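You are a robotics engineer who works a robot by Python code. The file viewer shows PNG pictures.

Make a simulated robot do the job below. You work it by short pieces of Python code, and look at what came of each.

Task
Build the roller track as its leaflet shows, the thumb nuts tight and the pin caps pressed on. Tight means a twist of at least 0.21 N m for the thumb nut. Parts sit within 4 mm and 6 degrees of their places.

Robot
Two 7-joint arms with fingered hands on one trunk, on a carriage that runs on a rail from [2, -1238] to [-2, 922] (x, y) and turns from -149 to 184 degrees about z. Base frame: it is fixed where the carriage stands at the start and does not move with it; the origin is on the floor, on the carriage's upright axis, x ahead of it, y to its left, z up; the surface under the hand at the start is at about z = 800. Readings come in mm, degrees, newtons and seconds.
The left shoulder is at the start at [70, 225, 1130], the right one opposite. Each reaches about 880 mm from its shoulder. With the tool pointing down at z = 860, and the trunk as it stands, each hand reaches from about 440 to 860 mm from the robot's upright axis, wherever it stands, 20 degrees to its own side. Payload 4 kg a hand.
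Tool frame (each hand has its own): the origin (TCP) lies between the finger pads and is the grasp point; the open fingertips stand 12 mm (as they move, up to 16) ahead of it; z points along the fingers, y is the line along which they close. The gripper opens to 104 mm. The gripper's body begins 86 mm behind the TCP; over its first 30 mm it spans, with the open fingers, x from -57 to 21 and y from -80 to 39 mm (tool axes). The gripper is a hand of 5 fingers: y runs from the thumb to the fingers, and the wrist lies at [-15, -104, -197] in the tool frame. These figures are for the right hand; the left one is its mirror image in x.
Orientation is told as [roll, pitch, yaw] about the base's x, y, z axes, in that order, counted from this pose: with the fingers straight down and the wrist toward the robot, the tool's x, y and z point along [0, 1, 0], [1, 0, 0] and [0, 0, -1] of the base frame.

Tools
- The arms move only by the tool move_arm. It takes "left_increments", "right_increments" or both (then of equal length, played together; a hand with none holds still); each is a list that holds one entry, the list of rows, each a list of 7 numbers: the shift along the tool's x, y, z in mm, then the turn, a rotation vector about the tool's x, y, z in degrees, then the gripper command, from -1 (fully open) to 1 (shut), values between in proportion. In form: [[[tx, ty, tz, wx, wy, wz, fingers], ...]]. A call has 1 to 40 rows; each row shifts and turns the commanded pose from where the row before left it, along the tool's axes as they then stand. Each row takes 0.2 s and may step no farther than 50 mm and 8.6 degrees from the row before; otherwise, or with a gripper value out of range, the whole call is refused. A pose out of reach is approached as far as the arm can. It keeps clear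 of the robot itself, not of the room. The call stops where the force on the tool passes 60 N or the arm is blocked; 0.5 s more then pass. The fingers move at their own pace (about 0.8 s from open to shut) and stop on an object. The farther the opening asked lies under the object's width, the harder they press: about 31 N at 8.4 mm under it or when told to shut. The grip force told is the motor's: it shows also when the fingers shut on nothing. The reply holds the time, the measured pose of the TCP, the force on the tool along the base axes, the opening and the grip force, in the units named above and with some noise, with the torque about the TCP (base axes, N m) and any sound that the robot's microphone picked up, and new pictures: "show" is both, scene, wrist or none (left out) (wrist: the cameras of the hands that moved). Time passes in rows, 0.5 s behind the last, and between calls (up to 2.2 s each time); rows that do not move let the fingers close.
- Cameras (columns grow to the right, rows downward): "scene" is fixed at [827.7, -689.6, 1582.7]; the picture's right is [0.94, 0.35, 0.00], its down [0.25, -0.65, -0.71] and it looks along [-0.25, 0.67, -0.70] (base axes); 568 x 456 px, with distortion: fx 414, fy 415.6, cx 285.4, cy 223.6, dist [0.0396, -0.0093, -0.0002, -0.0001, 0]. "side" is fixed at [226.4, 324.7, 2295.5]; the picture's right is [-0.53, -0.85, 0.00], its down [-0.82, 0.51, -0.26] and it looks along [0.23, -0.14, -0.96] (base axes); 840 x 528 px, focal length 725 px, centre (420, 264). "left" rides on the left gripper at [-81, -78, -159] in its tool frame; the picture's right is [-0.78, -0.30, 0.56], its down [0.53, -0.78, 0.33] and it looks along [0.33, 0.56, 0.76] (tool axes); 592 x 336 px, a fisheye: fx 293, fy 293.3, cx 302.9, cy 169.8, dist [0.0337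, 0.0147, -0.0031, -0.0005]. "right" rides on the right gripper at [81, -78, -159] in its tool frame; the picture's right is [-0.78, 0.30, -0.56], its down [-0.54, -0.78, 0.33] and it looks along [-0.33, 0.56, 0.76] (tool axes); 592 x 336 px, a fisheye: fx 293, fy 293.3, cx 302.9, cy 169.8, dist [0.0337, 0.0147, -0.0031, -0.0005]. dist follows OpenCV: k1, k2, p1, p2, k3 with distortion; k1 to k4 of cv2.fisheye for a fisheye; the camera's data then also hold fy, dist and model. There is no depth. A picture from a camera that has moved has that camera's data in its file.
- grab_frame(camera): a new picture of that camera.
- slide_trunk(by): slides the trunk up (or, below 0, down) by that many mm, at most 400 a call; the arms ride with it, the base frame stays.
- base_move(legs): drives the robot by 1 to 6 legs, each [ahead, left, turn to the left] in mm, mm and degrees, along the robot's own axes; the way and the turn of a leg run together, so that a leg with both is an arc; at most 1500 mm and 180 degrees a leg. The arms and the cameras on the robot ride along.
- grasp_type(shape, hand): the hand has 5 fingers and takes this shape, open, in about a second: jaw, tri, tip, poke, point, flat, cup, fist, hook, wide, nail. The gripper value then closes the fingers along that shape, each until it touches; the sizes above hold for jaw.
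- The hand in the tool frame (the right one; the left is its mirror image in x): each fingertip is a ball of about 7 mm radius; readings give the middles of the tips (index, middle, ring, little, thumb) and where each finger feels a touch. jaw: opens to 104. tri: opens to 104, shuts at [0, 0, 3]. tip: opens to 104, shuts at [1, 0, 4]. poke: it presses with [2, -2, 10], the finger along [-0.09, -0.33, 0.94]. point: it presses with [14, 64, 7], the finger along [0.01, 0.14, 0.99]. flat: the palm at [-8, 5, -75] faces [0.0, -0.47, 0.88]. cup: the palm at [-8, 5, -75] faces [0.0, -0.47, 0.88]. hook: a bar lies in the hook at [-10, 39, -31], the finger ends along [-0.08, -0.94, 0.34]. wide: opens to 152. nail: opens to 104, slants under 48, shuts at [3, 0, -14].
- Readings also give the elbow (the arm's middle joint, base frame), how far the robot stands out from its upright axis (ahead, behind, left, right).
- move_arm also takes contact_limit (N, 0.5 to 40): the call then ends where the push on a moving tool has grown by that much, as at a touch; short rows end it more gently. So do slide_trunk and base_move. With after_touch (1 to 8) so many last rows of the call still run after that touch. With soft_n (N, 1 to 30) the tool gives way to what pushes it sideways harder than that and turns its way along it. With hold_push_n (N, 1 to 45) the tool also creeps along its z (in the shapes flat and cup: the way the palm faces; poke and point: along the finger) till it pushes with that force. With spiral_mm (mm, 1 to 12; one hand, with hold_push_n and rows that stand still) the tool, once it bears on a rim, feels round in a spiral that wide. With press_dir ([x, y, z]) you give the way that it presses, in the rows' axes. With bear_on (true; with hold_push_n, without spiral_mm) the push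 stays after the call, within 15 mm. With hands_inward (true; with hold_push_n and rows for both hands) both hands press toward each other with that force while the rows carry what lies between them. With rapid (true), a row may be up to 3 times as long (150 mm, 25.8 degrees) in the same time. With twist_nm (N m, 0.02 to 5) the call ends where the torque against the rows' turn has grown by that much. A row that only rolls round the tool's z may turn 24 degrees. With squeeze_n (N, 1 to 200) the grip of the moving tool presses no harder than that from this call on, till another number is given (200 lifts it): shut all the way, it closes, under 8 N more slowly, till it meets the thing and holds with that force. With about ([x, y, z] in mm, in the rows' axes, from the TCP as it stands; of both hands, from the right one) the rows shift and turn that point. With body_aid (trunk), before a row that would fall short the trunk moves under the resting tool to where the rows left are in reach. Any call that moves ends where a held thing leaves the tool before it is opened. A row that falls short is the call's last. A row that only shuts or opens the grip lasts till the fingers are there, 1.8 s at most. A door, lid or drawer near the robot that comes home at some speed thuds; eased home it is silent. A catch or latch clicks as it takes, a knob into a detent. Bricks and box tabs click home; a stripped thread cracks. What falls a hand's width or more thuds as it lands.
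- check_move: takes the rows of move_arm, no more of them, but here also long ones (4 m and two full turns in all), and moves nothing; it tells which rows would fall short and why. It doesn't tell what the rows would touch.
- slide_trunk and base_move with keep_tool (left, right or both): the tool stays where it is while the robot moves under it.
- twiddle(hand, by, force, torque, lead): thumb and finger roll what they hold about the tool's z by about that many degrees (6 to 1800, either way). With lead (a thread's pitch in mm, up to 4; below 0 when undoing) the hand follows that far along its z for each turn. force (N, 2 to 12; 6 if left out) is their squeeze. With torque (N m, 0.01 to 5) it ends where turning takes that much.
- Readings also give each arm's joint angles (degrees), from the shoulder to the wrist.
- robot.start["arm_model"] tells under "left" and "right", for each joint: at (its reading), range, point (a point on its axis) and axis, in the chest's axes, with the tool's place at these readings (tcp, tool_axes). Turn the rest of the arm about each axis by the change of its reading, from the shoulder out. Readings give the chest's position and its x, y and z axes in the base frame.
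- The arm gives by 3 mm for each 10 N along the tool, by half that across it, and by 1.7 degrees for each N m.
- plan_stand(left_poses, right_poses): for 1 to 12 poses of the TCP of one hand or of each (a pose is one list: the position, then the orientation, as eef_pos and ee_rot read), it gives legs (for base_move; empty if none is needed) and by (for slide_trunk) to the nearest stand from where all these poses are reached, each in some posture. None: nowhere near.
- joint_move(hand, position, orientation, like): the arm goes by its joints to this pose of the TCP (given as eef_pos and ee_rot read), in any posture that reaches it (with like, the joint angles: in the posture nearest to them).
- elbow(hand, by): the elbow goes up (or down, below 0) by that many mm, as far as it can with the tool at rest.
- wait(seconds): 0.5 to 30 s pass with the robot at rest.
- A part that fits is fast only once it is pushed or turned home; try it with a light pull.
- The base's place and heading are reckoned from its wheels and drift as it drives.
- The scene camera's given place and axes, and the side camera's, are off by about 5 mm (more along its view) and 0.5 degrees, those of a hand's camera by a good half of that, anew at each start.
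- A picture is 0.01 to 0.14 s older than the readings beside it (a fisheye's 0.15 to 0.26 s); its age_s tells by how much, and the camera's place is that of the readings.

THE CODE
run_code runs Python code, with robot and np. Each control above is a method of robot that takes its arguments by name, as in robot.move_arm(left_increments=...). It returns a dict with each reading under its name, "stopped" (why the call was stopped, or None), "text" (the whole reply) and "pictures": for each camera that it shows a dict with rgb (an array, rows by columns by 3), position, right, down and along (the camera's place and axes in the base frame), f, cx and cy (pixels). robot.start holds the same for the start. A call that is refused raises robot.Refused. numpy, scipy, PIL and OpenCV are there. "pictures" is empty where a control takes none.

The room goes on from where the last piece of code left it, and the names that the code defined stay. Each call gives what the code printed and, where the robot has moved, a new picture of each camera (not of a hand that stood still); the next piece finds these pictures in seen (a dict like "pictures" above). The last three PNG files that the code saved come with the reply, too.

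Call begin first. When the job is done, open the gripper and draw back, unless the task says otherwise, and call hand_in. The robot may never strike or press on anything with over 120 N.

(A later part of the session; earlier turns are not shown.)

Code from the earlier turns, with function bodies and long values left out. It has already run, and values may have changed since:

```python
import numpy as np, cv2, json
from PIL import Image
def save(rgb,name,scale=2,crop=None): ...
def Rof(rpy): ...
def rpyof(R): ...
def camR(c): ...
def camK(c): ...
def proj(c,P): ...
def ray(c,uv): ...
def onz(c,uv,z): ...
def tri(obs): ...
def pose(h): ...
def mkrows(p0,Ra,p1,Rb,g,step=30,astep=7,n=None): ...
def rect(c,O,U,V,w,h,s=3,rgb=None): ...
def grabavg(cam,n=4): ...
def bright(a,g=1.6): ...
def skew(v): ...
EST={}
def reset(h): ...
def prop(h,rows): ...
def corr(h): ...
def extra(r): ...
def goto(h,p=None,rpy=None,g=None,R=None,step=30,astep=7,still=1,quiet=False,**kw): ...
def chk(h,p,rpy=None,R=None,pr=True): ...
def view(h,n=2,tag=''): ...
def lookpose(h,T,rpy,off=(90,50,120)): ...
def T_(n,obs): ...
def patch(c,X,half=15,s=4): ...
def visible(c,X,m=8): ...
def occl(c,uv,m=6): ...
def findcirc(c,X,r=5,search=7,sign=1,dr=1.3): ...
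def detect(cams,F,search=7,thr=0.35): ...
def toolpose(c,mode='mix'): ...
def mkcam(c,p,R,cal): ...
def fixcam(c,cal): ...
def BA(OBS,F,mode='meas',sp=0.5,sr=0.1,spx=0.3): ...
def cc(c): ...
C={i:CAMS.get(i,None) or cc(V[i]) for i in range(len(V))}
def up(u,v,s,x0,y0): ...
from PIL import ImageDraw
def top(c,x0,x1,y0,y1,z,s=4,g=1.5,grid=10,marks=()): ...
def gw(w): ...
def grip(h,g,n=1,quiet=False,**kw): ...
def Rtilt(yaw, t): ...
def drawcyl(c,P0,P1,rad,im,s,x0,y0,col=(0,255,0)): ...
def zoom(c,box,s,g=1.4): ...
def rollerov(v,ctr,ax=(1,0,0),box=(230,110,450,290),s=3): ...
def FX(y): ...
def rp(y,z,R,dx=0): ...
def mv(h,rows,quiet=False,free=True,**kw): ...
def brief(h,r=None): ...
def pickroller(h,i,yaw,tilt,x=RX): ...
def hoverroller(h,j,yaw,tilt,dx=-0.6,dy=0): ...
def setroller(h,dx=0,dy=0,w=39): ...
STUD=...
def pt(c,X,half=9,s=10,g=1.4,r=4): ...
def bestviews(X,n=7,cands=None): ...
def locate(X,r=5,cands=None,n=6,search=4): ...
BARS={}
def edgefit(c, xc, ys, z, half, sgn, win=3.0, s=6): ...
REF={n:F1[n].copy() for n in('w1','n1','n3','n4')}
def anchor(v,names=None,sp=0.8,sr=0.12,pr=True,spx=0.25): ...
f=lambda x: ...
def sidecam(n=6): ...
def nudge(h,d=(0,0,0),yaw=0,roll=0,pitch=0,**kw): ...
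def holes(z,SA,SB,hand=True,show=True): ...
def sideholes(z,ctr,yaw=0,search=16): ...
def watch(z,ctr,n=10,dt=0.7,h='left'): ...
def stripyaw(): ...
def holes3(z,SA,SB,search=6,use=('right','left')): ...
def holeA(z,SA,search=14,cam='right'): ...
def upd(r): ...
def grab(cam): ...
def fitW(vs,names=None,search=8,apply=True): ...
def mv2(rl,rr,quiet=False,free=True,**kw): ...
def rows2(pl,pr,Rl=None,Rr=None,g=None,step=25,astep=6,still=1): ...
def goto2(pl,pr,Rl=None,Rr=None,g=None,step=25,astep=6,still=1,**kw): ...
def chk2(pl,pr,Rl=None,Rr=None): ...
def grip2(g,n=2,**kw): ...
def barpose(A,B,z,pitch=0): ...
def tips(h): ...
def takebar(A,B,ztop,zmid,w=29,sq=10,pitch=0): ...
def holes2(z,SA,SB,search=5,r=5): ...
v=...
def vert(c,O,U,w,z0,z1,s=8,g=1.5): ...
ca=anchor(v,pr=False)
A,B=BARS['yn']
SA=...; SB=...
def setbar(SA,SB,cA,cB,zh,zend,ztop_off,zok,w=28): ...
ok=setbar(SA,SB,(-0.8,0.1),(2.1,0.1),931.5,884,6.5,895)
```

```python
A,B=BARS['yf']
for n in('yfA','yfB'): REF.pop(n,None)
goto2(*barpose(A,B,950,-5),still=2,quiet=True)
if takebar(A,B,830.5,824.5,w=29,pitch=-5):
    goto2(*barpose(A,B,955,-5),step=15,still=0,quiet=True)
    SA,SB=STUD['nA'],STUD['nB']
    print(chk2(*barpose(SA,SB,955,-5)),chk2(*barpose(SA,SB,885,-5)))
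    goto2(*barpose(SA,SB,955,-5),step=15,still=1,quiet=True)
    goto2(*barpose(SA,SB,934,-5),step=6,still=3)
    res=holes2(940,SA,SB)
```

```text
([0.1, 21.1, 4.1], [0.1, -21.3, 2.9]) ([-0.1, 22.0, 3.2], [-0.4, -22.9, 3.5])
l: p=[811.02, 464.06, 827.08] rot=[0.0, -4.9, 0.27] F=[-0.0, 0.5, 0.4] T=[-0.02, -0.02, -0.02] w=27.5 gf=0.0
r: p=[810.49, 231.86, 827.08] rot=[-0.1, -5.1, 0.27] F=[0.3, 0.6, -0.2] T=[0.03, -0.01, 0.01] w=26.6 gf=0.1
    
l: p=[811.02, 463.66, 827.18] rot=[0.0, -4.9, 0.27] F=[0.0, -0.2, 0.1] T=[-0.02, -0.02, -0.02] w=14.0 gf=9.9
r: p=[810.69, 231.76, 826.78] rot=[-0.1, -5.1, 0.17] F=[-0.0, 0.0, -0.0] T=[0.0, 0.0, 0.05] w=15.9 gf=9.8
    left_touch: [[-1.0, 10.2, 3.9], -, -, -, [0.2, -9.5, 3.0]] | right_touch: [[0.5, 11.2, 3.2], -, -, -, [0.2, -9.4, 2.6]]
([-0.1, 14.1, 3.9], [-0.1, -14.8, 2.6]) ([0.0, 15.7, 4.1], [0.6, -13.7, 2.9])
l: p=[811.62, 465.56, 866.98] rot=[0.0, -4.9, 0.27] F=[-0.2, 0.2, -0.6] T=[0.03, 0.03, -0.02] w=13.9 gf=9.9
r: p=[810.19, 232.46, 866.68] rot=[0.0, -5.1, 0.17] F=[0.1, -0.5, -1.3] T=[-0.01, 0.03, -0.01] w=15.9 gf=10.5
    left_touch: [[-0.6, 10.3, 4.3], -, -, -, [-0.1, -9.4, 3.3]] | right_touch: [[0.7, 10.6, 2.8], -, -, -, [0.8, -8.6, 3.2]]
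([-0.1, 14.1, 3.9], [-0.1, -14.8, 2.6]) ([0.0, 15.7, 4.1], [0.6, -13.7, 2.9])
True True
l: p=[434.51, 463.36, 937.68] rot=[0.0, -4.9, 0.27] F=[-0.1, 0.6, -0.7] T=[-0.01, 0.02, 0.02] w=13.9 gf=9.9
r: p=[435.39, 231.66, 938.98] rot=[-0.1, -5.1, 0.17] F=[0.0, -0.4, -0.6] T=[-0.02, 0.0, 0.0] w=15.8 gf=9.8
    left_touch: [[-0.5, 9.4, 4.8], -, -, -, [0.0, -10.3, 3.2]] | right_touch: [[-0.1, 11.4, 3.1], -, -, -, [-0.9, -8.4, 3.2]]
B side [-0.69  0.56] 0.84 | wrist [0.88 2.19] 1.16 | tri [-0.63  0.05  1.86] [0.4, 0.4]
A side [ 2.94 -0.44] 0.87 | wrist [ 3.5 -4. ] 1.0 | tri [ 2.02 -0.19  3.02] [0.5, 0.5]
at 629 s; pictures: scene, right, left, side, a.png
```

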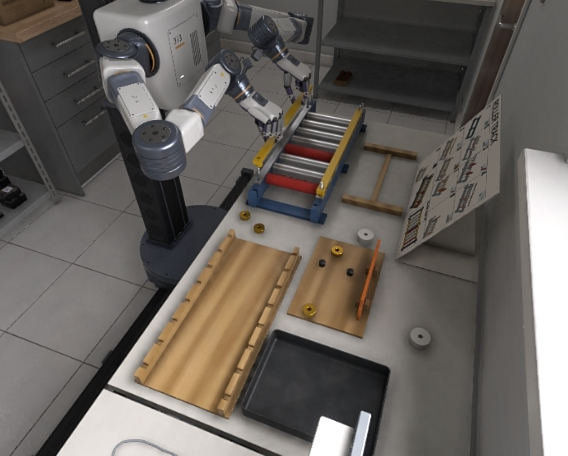

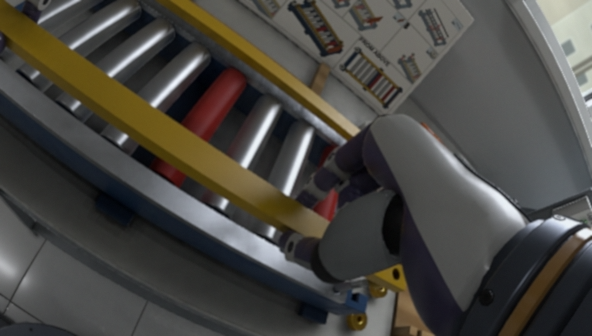

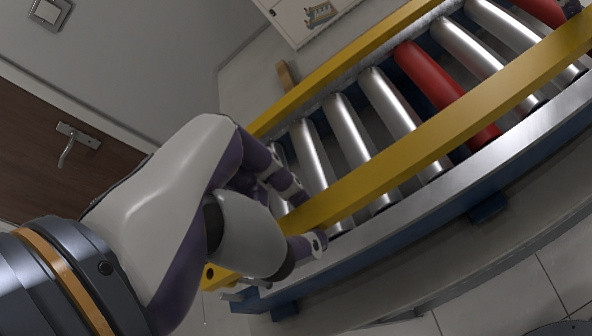

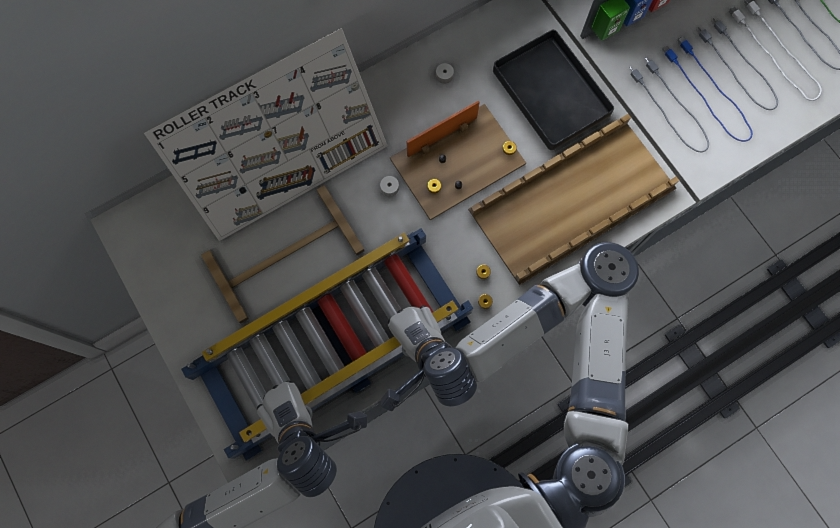

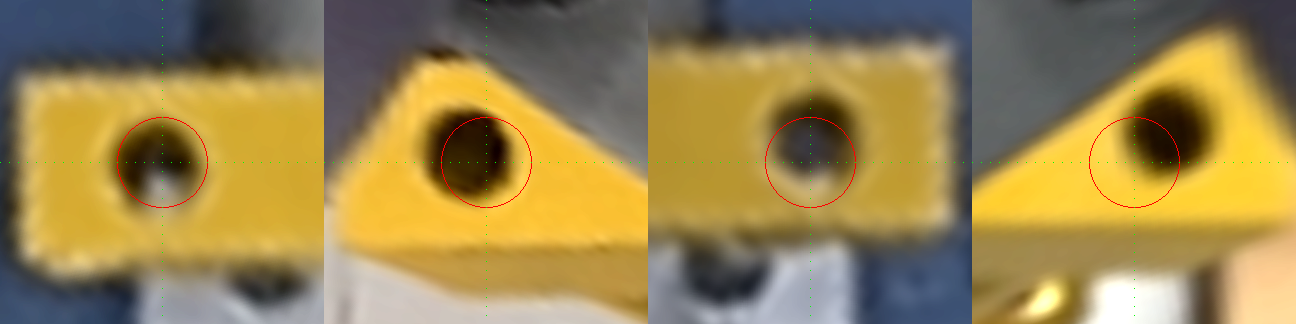

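```python
barpose.__defaults__=(-5,)
ok=setbar(SA,SB,(-2.3,0),(0.7,0),930.5,882,8,895); print(ok)
barpose.__defaults__=(0,)
```

```text
B side [-0.69  0.44] 0.85 | wrist [ 0.25 -0.31] 1.15 | tri [-0.12  0.21 -0.28] [0.6, 0.6]
A side [-1.12  0.19] 0.8 | wrist [-1.19  0.69] 0.97 | tri [-0.99  0.16 -0.42] [0.1, 0.1]
B side [0.69 0.75] 0.88 | wrist [1.56 0.06] 1.15 | tri [ 1.21  0.54 -0.25] [0.5, 0.5]
A side [-0.69  0.25] 0.73 | wrist [-0.12  0.81] 0.98 | tri [-0.3   0.35 -0.29] [0.4, 0.4]
l: p=[435.71, 463.46, 889.68] rot=[0.0, -4.8, -0.53] F=[-0.7, 0.5, 0.8] T=[0.03, 0.05, 0.01] w=13.9 gf=10.1 STOP=stopped in row 40 (left hand): touch;'s line, as far along as the tool got
r: p=[433.39, 231.06, 888.78] rot=[-0.1, -5.1, -0.43] F=[0.7, -1.0, 0.4] T=[-0.02, 0.01, 0.01] w=16.9 gf=9.4 STOP=stopped in row 40 (left ha
    left_touch: [[-0.6, 9.9, 4.0], -, -, -, [-1.5, -9.6, 4.0]] | right_touch: [[0.4, 12.1, 3.2], -, -, -, [-0.8, -8.4, 3.3]]
(889.68, 888.78)
l: p=[435.91, 463.26, 889.38] rot=[-0.1, -4.8, -0.33] F=[0.1, 0.3, 0.2] T=[-0.01, -0.03, -0.02] w=25.6 gf=0.1
r: p=[433.49, 231.26, 888.48] rot=[-0.1, -5.1, -0.43] F=[-0.0, -0.2, 0.4] T=[0.01, -0.01, 0.01] w=28.8 gf=0.1
    
True
at 644 s; pictures: scene, right, left, side, a.png
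```

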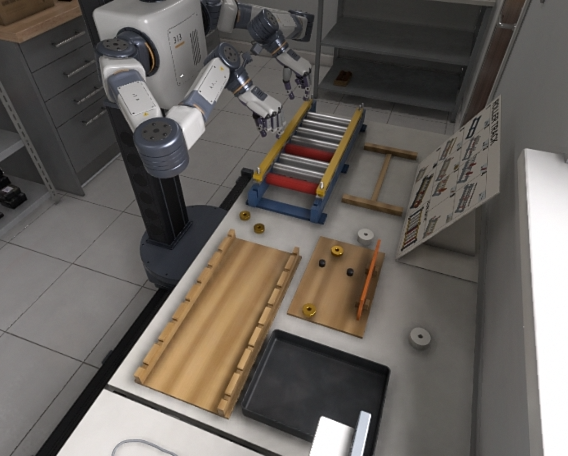

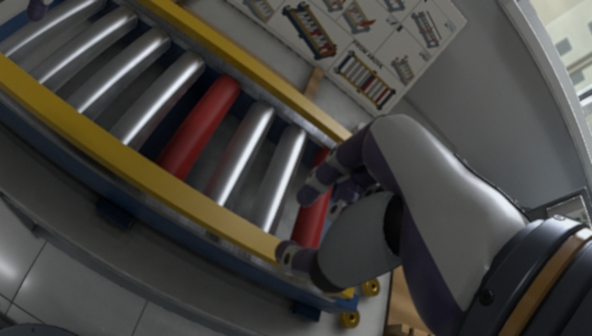

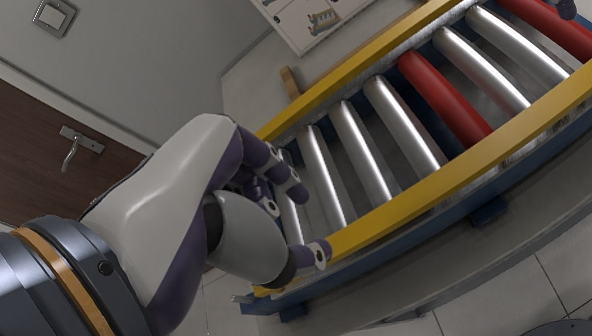

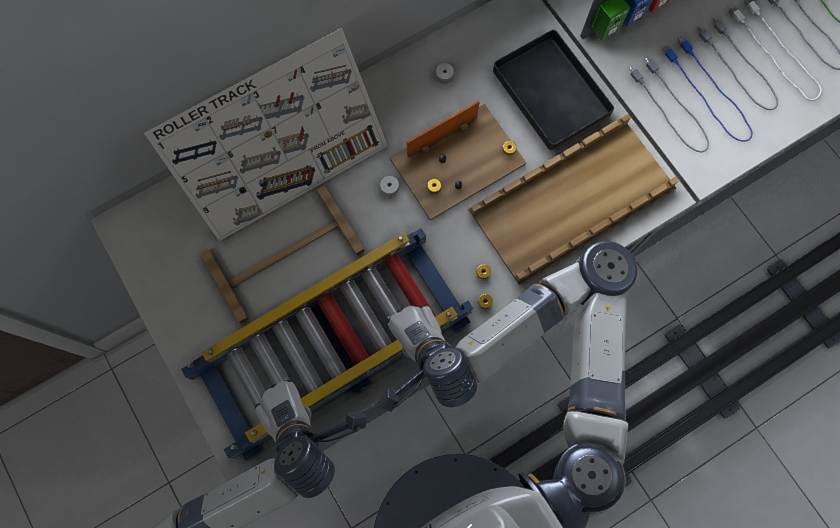

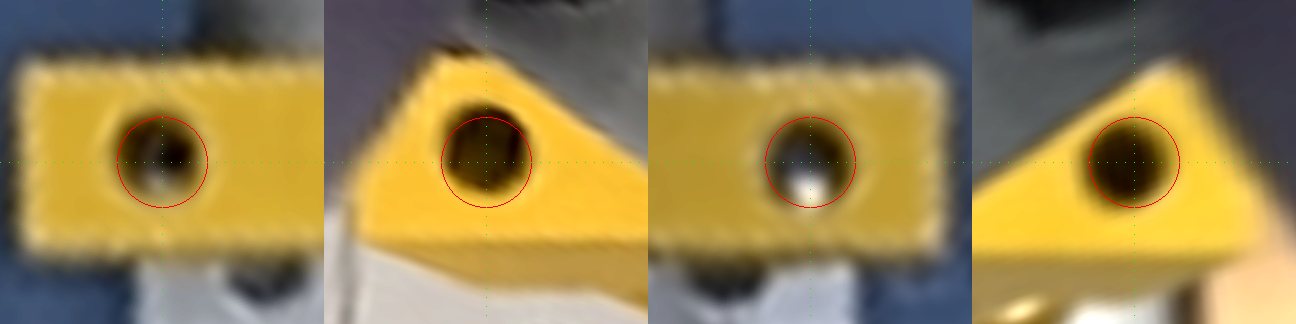

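```python
goto2([470,650,990],[470,40,990],Rl=Rof([0,0,0]),Rr=Rof([0,0,0]),still=3,quiet=True); l1=view('left',3); r1=view('right',3)
goto2([640,650,980],[640,30,980],still=3,quiet=True); l2=view('left',3); r2=view('right',3)
cl1,cl2,cr1,cr2=cc(l1),cc(l2),anchor(r1),anchor(r2)
save(np.vstack([np.hstack([pt(c,STUD[n],15,10,2) for c,n in((cl1,'nB'),(cl1,'fB'),(cl2,'fB'),(cr1,'nA'),(cr2,'fA'))]),
 np.hstack([vert(cl1,[604.4,630],[0,-1,0],93.75,845,915,8,2.2),vert(cr1,[605,170],[0,-1,0],93.75,845,915,8,1.6)])]),'a.png',1)
```

```text
anchor ['n1', 'n3', 'n4'] [-0.42 -0.18 -0.06 -0.02  0.09  0.04] res px 0.13053969634108853
anchor ['w1'] [ 0.19  0.5   0.07  0.06 -0.03  0.04] res px 0.05029304756951092
at 649 s; pictures: scene, right, left, side, a.png
```

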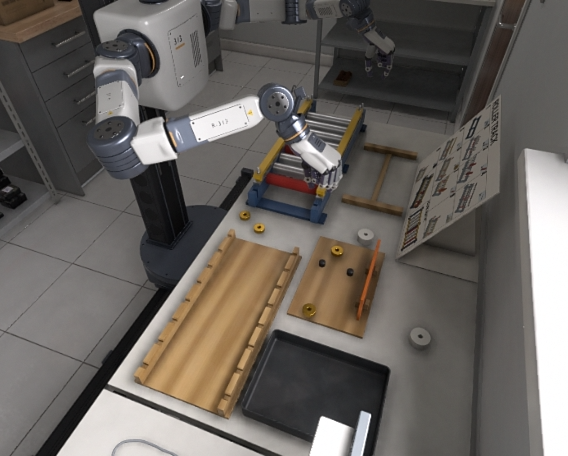

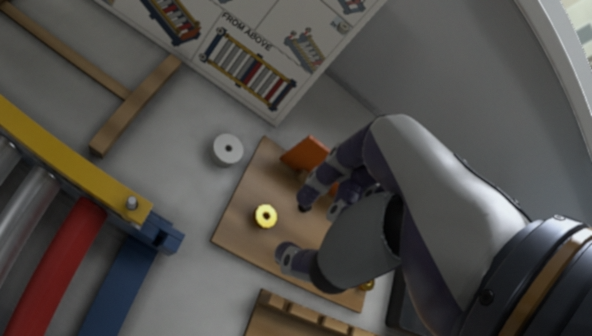

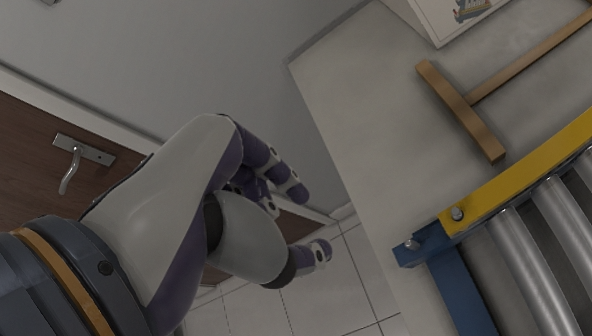

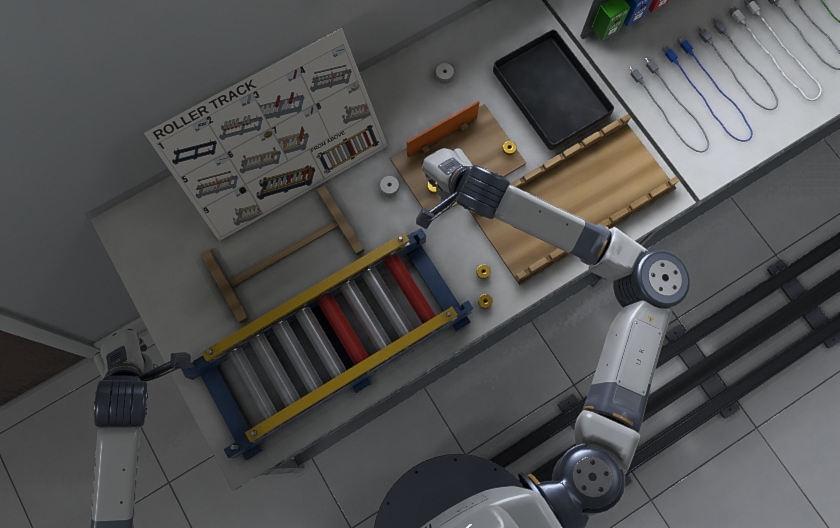

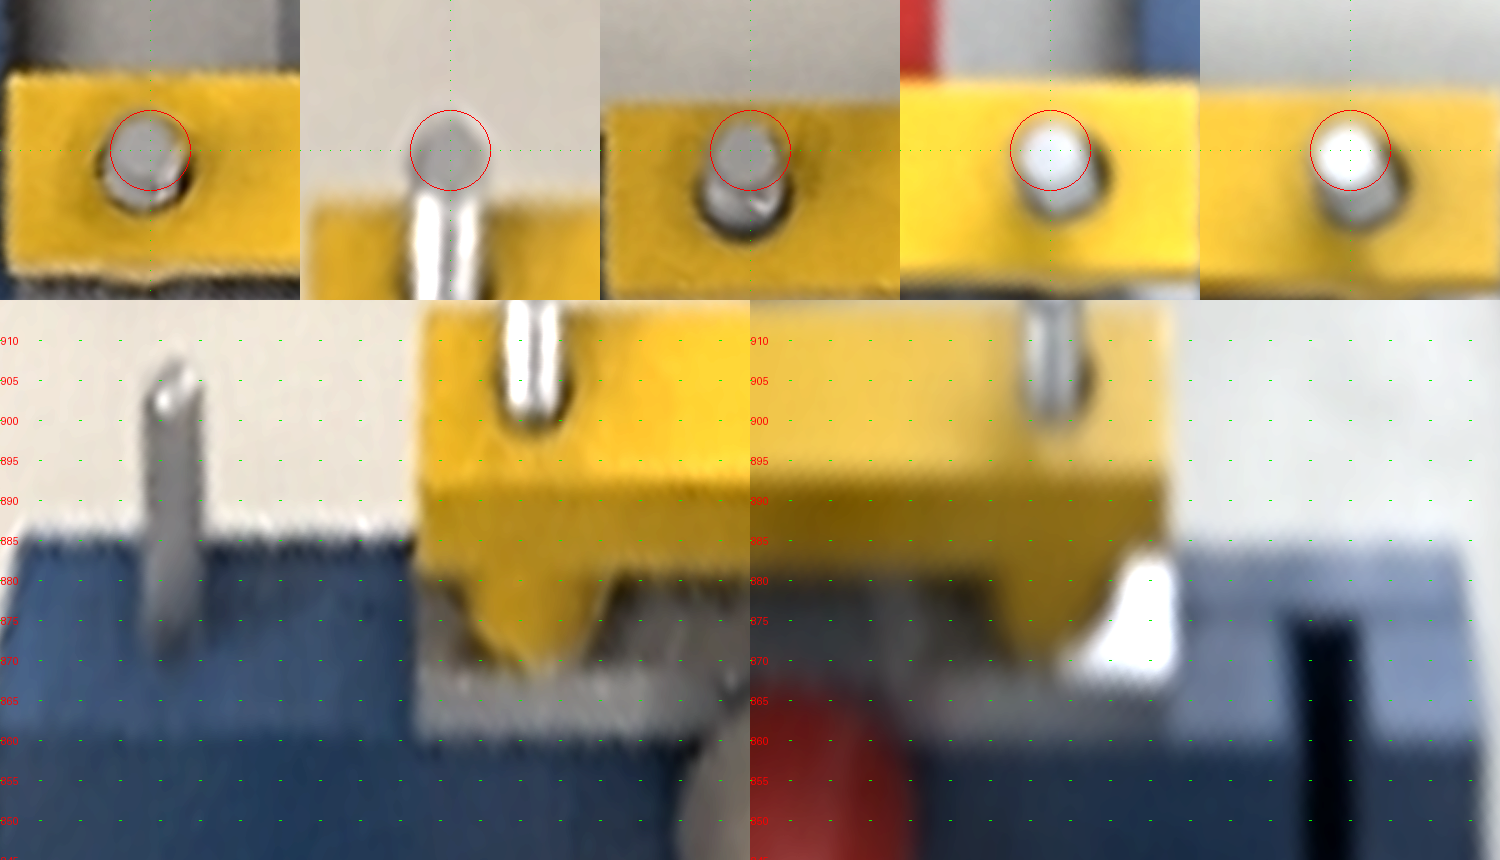

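```python
def pick(h,X,zt,yaw=0,w=42,sq=8,up=60,pitch=0,off=(0,0,0),ztrav=960):
    R=Rof([0,pitch,yaw]); p=np.array([X[0],X[1],zt])-R@np.array(off,float)
    goto(h,[p[0],p[1],max(ztrav,p[2]+60)],R=R,g=gw(w),still=1,quiet=True)
    goto(h,p+[0,0,55],still=1,quiet=True); goto(h,p+[0,0,22],still=2,quiet=True)
    r=goto(h,p,step=4,still=2,contact_limit=4)
    if r['stopped']: return False
    grip(h,1,3,squeeze_n=sq); print(tips(h))
    v=view(h)
    goto(h,p+[0,0,10],step=3,still=1,quiet=True); r=goto(h,p+[0,0,up],step=12,still=3)
    return v
goto('left',[560,620,1000],quiet=True)
n3=REF.pop('n3')
v1=pick('right',n3,812.8); v2=view('right')
save(np.hstack([np.array(zoom(v,(230,160,350,280),6)) for v in(v1,v2)]),'a.png',1)
```

```text
r: p=[486.67, 9.63, 813.98] rot=[0.0, -0.2, -0.13] F=[0.2, 0.2, -0.2] T=[0.0, 0.02, -0.02] w=41.2 gf=0.0 
r: p=[486.87, 9.63, 814.18] rot=[0.0, -0.2, -0.13] F=[0.0, -0.1, 0.1] T=[-0.02, 0.02, 0.0] w=25.9 gf=7.6 right_touch: [[1.0, 13.1, 4.7], -, -, -, [-1.1, -16.4, 1.7]]
([0.1, 17.2, 3.8], [-0.8, -20.7, 2.7])
r: p=[487.57, 9.73, 872.88] rot=[0.0, -0.2, -0.13] F=[-0.2, -0.4, -0.3] T=[-0.01, 0.0, 0.0] w=26.1 gf=7.9 right_touch: [[0.9, 13.1, 4.2], -, -, -, [-1.2, -15.9, 1.9]]
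at 661 s; pictures: scene, right, left, side, a.png
```

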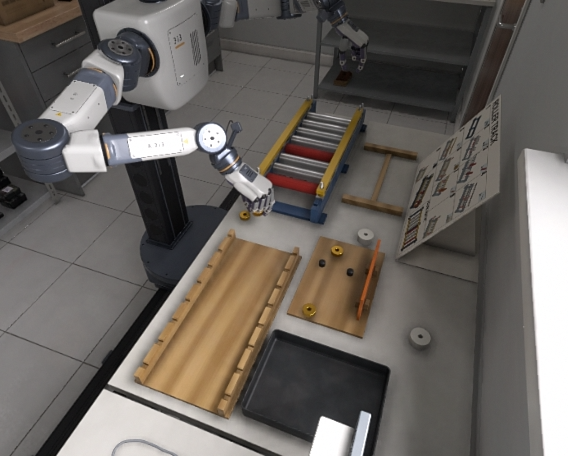

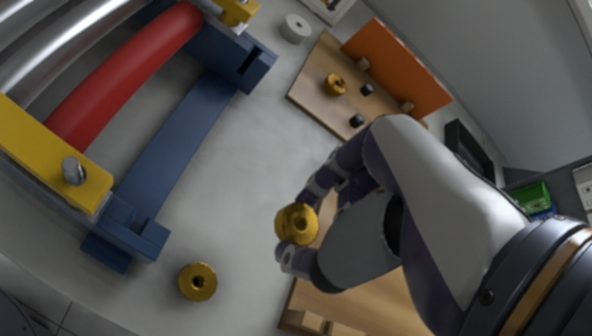

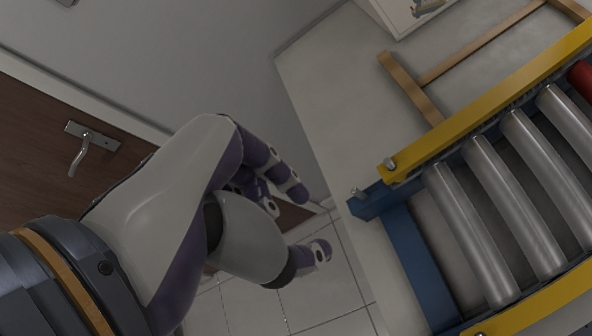

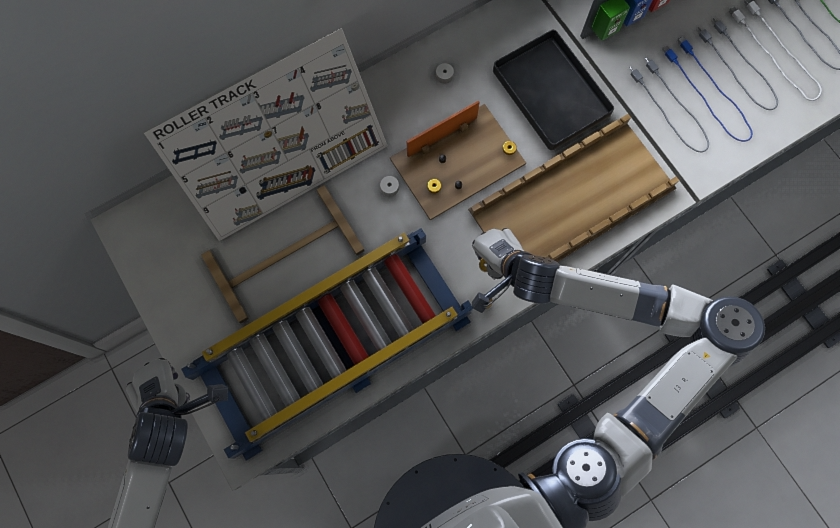

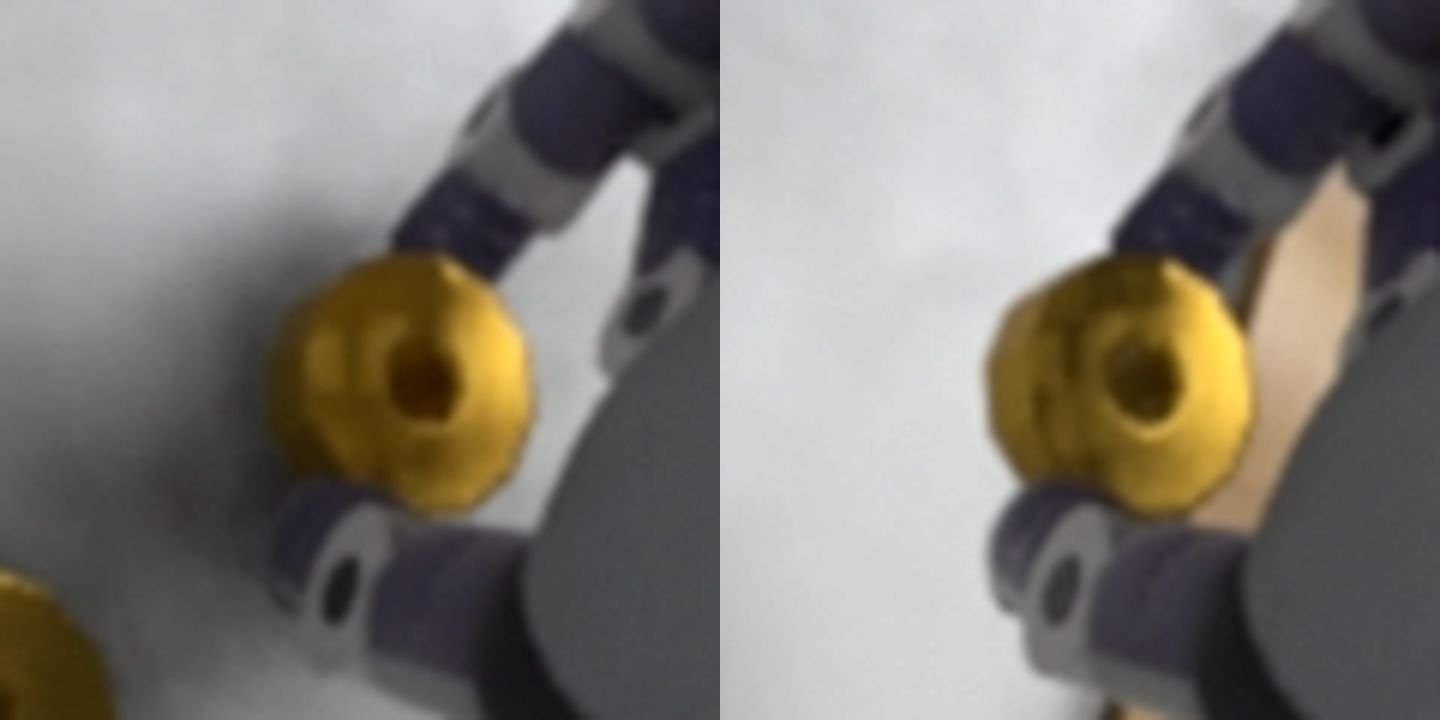

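```python
def inhand(v,ztop,X,r=4.6):
    c=cc(v); p,R=toolpose(v); Xd,s_=findcirc(c,[X[0],X[1],ztop],r,5); t=R.T@(Xd-p); print('in hand',t,round(s_,2)); return t
def inhand2(v,tz,r=4.6,guess=(0,0)):
    c=cc(v); p,R=toolpose(v); X=p+R@[guess[0],guess[1],tz]; Xd,s_=findcirc(c,X,r,5); t=R.T@(Xd-p); print('in hand',t,round(s_,2)); return t
t=inhand(v1,815.4,n3); inhand2(v2,t[2])
def hover(h,X,t,dz,R,still=3):
    # puts tool point t at X+dz
    return goto(h,np.array(X,float)+[0,0,dz]-R@t,R=R,step=20,still=still)
Rn=Rof([0,0,0]); SX=STUD['fA']
goto('right',[487,9,980],quiet=True); hover('right',SX,t,70,Rn)
v=view('right',3); c=cc(v); print(toolpose(v)[0]-EST['right']['p'])
save(np.hstack([pt(c,SX,15,12,1.5),pt(anchor(v),SX,15,12,1.5)]),'a.png',1); inhand2(v,t[2])
```

```text
in hand [-0.78 -0.99 -1.9 ] 0.79
in hand [-1.   -0.94 -1.9 ] 0.81
r: p=[616.14, 134.66, 978.38] rot=[0.0, -0.2, -0.13] F=[0.3, 0.0, -0.6] T=[0.02, -0.02, 0.02] w=24.5 gf=7.0 right_touch: [[0.6, 13.6, 3.7], -, -, -, [-0.5, -13.7, 1.8]]
[0.05 0.25 0.51]
no anchors
in hand [-0.56  0.31 -1.9 ] 0.97
at 664 s; pictures: scene, right, side, a.png
```

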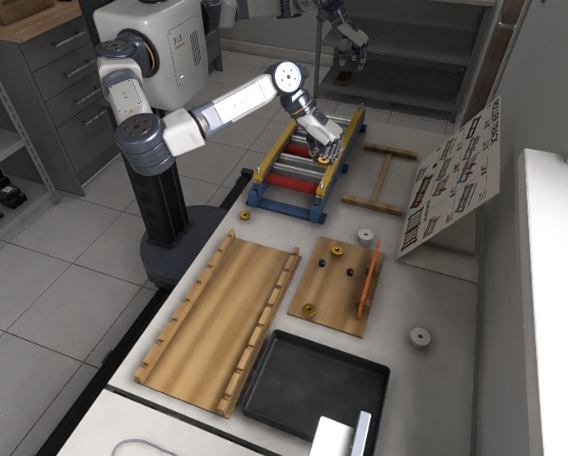

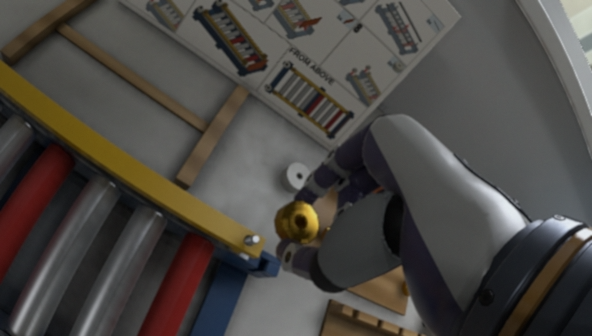

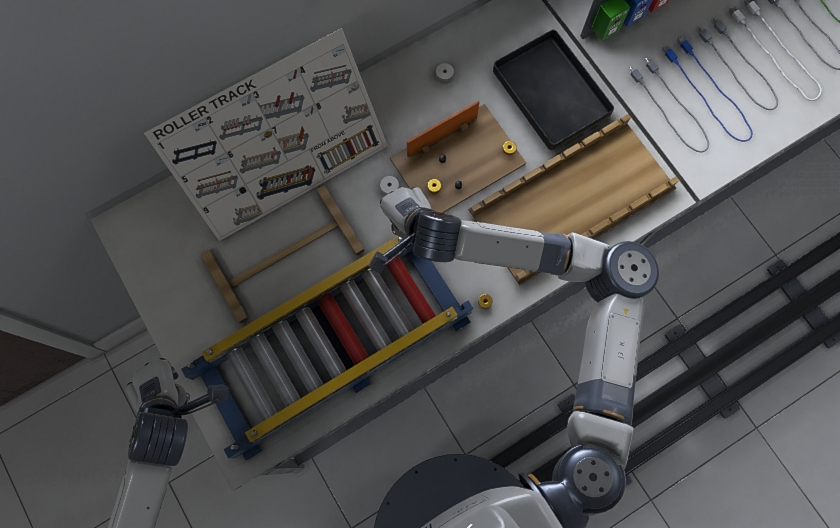

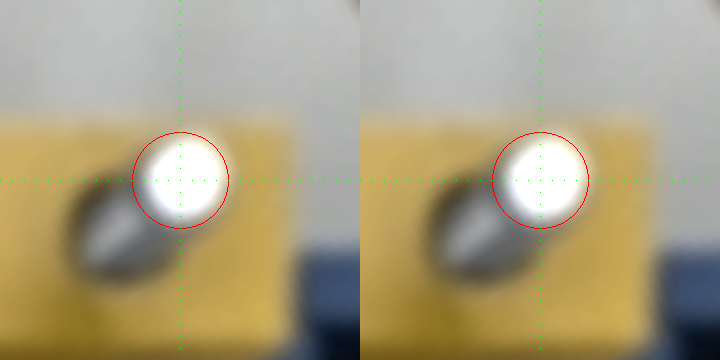

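```python
tz=t[2]; TX=SX+[0.2,-0.5,0]+(EST['right']['p']-toolpose(v)[0])*[1,1,0]
t=inhand2(v,tz); hover('right',TX,t,19,Rn,still=2)
t=inhand2(view('right',2),tz); 
goto('right',TX+[0,0,17.5]-Rn@t,still=1,quiet=True,free=False)
r=goto('right',TX+[0,0,5]-Rn@t,step=0.8,still=0,contact_limit=3,free=False)
print('nut top',r['right_eef_pos'][2]-tz); v=view('right',2); inhand2(v,tz)
goto('left',[600,330,975],[0,0,-50],still=3,quiet=True); lv=view('left',3)
save(np.hstack([np.array(zoom(v,(230,160,350,280),6)),np.array(zoom(lv,(330,20,570,260),3))]),'a.png',1)
```

```text
in hand [-0.56  0.31 -1.9 ] 0.97
r: p=[614.54, 132.96, 926.78] rot=[0.0, -0.2, -0.13] F=[0.5, 0.1, -0.6] T=[0.02, 0.01, -0.02] w=24.4 gf=7.8 right_touch: [[1.3, 14.0, 3.1], -, -, -, [0.2, -14.5, 3.3]]
in hand [ 0.19  0.19 -1.9 ] 0.92
r: p=[615.54, 133.76, 911.08] rot=[0.0, -0.2, -0.13] F=[1.4, 0.6, -0.5] T=[0.01, 0.01, 0.01] w=25.3 gf=8.1 right_touch: [[1.0, 14.0, 4.1], -, -, -, [-0.5, -13.5, 1.6]]
nut top 912.9758312441314
in hand [-0.44  0.31 -1.9 ] 1.13
at 672 s; pictures: scene, right, left, side, a.png
```

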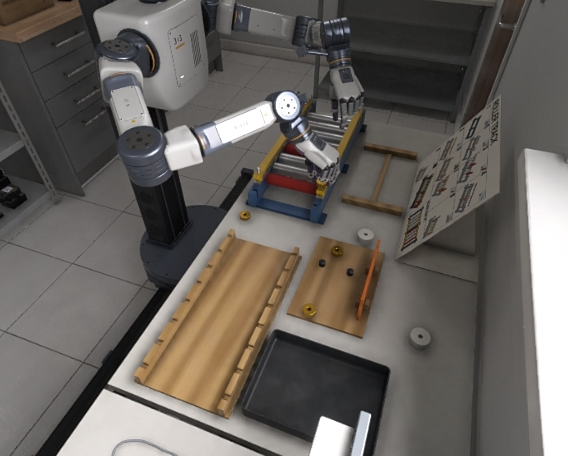

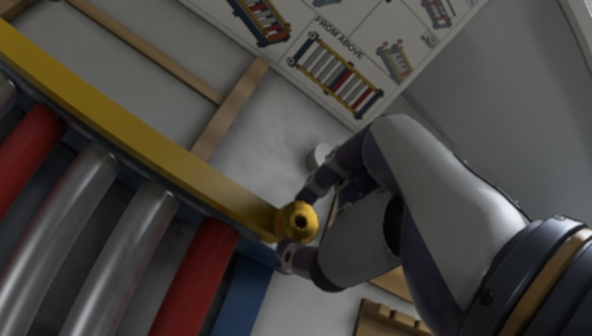

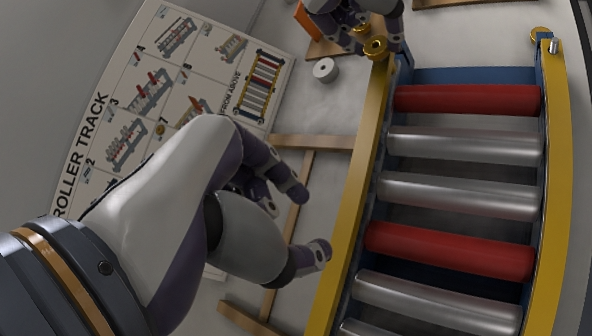

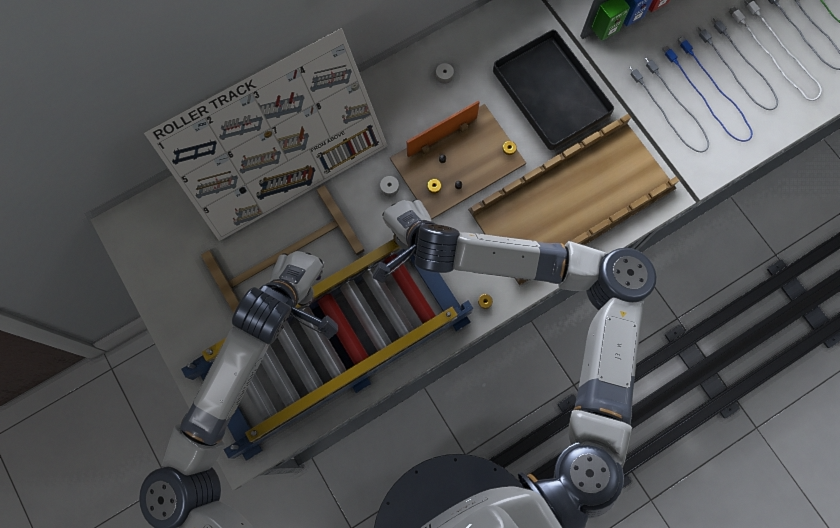

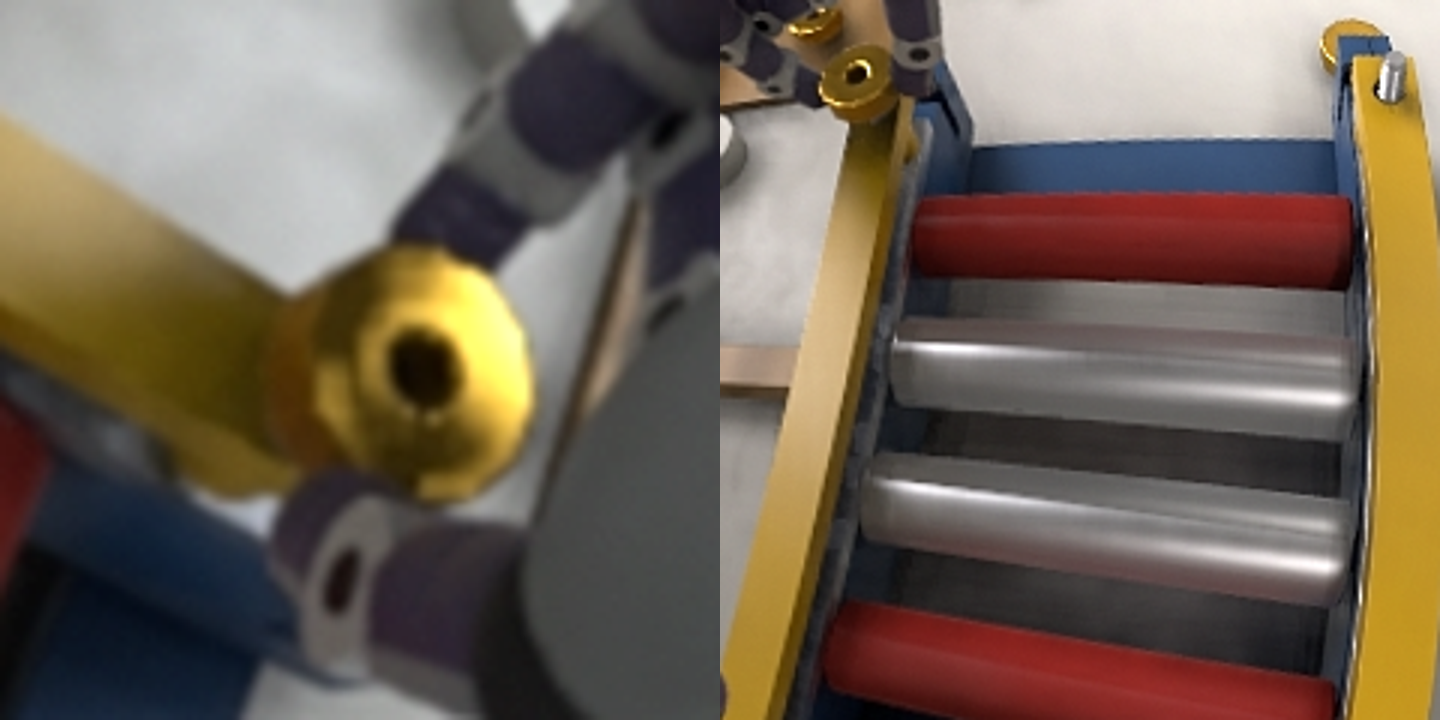

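```python
r=goto('right',EST['right']['p']+[0,0,-9],step=0.6,still=0,contact_limit=2.5,free=False)
print('nut top',r['right_eef_pos'][2]-tz)
goto('left',[640,260,925],[0,-20,-80],still=3); lv=view('left',3)
save(np.array(zoom(lv,(250,0,450,150),6)),'a.png',1)
```

```text
r: p=[615.34, 132.56, 909.88] rot=[0.0, -0.2, -0.13] F=[1.8, 1.5, -1.1] T=[0.0, -0.03, 0.02] w=24.1 gf=8.2 STOP=stopped in row 4 (right hand): touch;'s line, as far along as the tool got right_touch: [[0.7, 14.5, 4.0], -, -, -, [-1.4, -13.8, 2.7]]
nut top 911.7758312441314
l: p=[639.81, 258.15, 925.28] rot=[-0.4, -20.4, -80.13] F=[0.2, -0.1, 0.2] T=[0.05, 0.01, 0.01] w=25.6 gf=0.1 right_touch: [[1.1, 14.1, 4.2], -, -, -, [-1.1, -14.5, 1.3]]
at 676 s; pictures: scene, left, side, a.png
```

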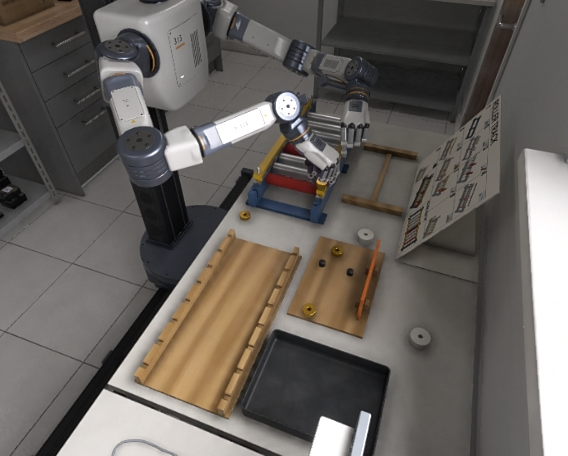

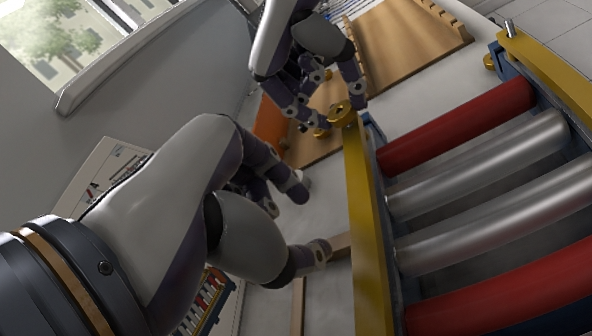

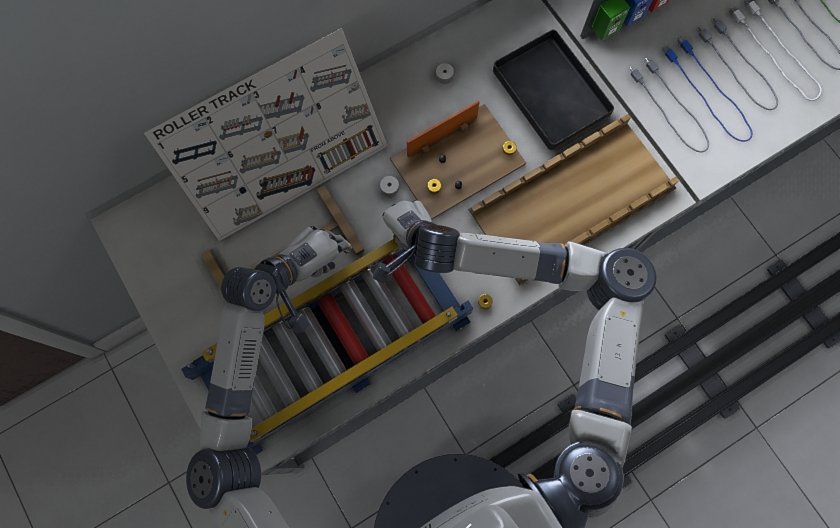

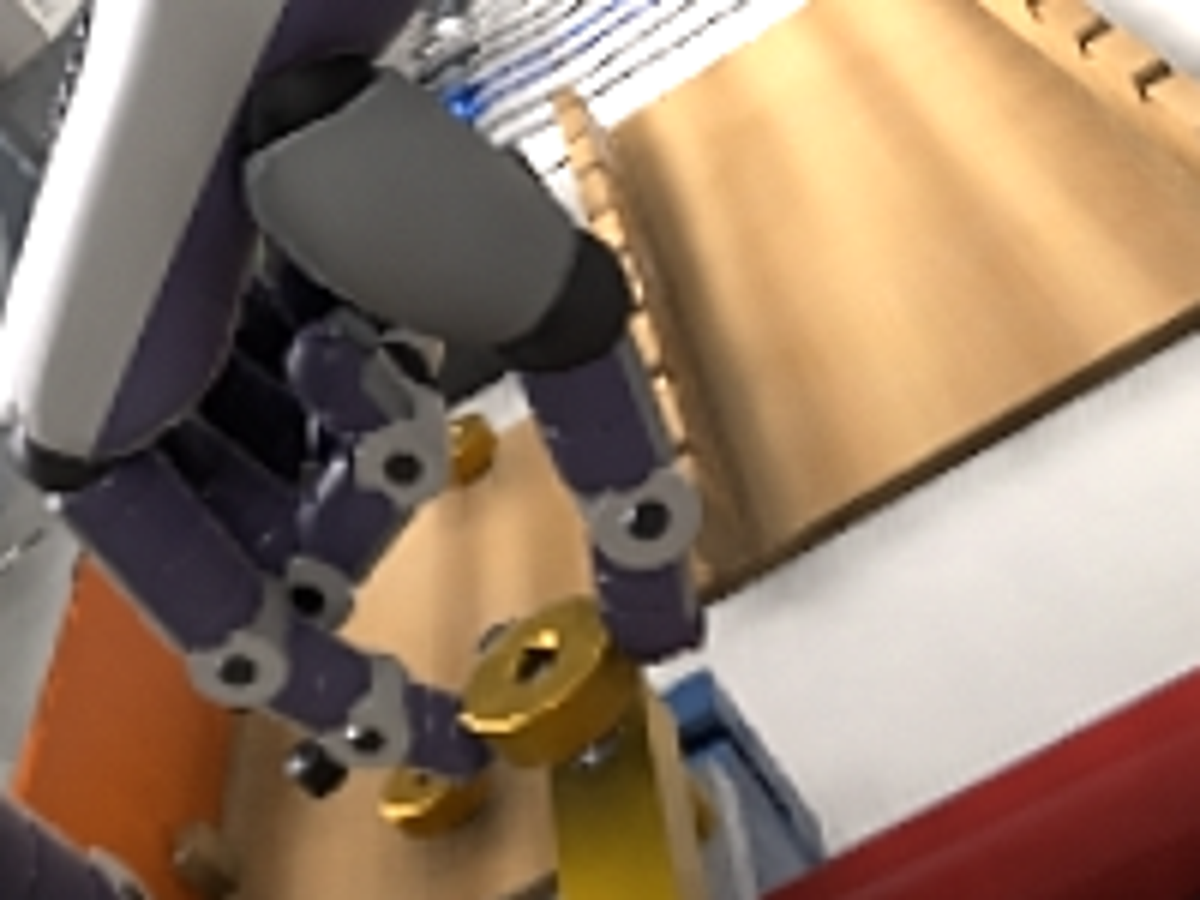

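```python
nudge('right',[0.5,0.4,0])
for k in range(8):
    r=nudge('right',[0,0,-0.8])
    if r['right_mean force'][2]>2: break
```

```text
r: p=[615.54, 132.56, 910.08] rot=[0.0, -0.2, -0.13] F=[0.7, 0.9, -1.6] T=[-0.03, 0.0, 0.02] w=24.2 gf=7.9 right_touch: [[1.2, 14.4, 4.6], -, -, -, [-1.7, -14.8, 3.4]]
r: p=[615.74, 132.46, 909.88] rot=[0.0, -0.2, -0.13] F=[0.1, 0.3, -0.9] T=[0.02, 0.01, 0.04] w=24.2 gf=7.7 right_touch: [[1.0, 13.9, 4.4], -, -, -, [0.4, -14.2, 3.5]]
r: p=[615.44, 132.46, 909.08] rot=[-0.1, 0.3, -0.03] F=[-0.0, 0.4, 1.7] T=[-0.01, 0.0, 0.01] w=24.1 gf=7.8 right_touch: [[0.4, 14.3, 4.0], -, -, -, [-0.6, -14.3, 3.3]]
r: p=[615.34, 132.46, 908.98] rot=[-0.1, 0.3, -0.03] F=[0.9, 0.0, 2.4] T=[0.0, -0.05, 0.0] w=24.1 gf=8.4 right_touch: [[0.6, 14.2, 4.3], -, -, -, [0.5, -14.9, 2.4]]
at 679 s; pictures: scene, side
```

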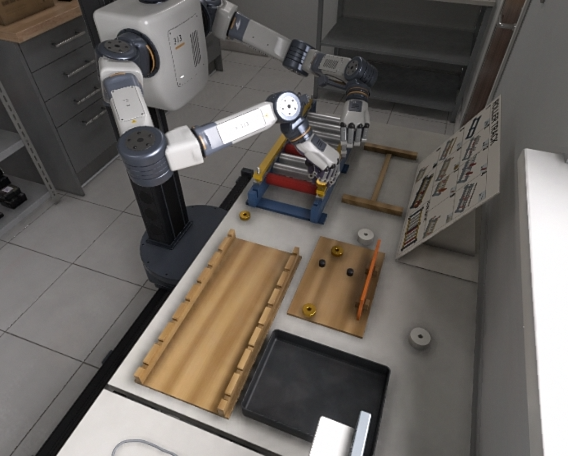

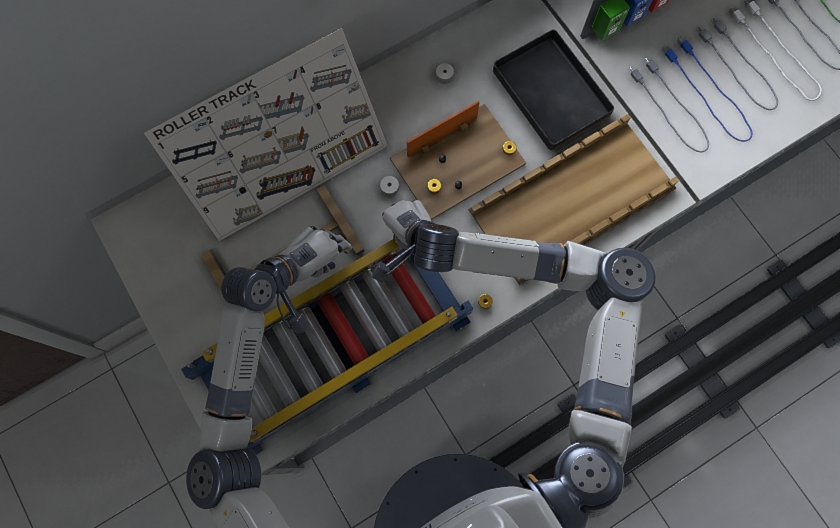

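```python
def nutside(c,X,z0=880,z1=930,g=1.6):
    # vertical plane through the stud, facing the camera
    d=(c['position']-X)[:2]; d/=np.linalg.norm(d); U=np.array([-d[1],d[0],0]); O=X-30*U
    return vert(c,O,U,60,z0,z1,10,g)
def nuttop(c,X,zs=np.arange(898,925,0.5)):
    # height at which the nut's hole lines up with the stud's axis
    best=None
    Xd,s_=findcirc(c,[X[0],X[1],909],4.6,8); d=ray(c,proj(c,Xd)[0])[0]; p=c['position']
    t=((X[:2]-p[:2])@d[:2])/(d[:2]@d[:2]); Q=p+d*t; return round(float(Q[2]),2),np.round(Q[:2]-X[:2],2),round(float(s_),2)
la=cc(view('left',3)); print(nuttop(la,SX))
r=upd(robot.twiddle(hand='right',by=360,force=6,torque=0.1,lead=1.25)); print(brief('right',r),extra(r))
lb=dict(la); lb['rgb']=view('left',3)['rgb']; print(nuttop(lb,SX))
save(np.hstack([nutside(la,SX),nutside(lb,SX)]),'a.png',1)
```

```text
(912.92, array([0.81, 0.26]), 0.88)
r: p=[615.04, 132.06, 907.78] rot=[-0.1, 0.3, -0.13] F=[0.4, 0.7, -0.5] T=[0.03, -0.01, 0.01] w=29.6 gf=0.1 fingers rolled: 364.0 | strokes: 10
(911.58, array([0.54, 0.17]), 0.65)
at 700 s; pictures: scene, right, side, a.png
```

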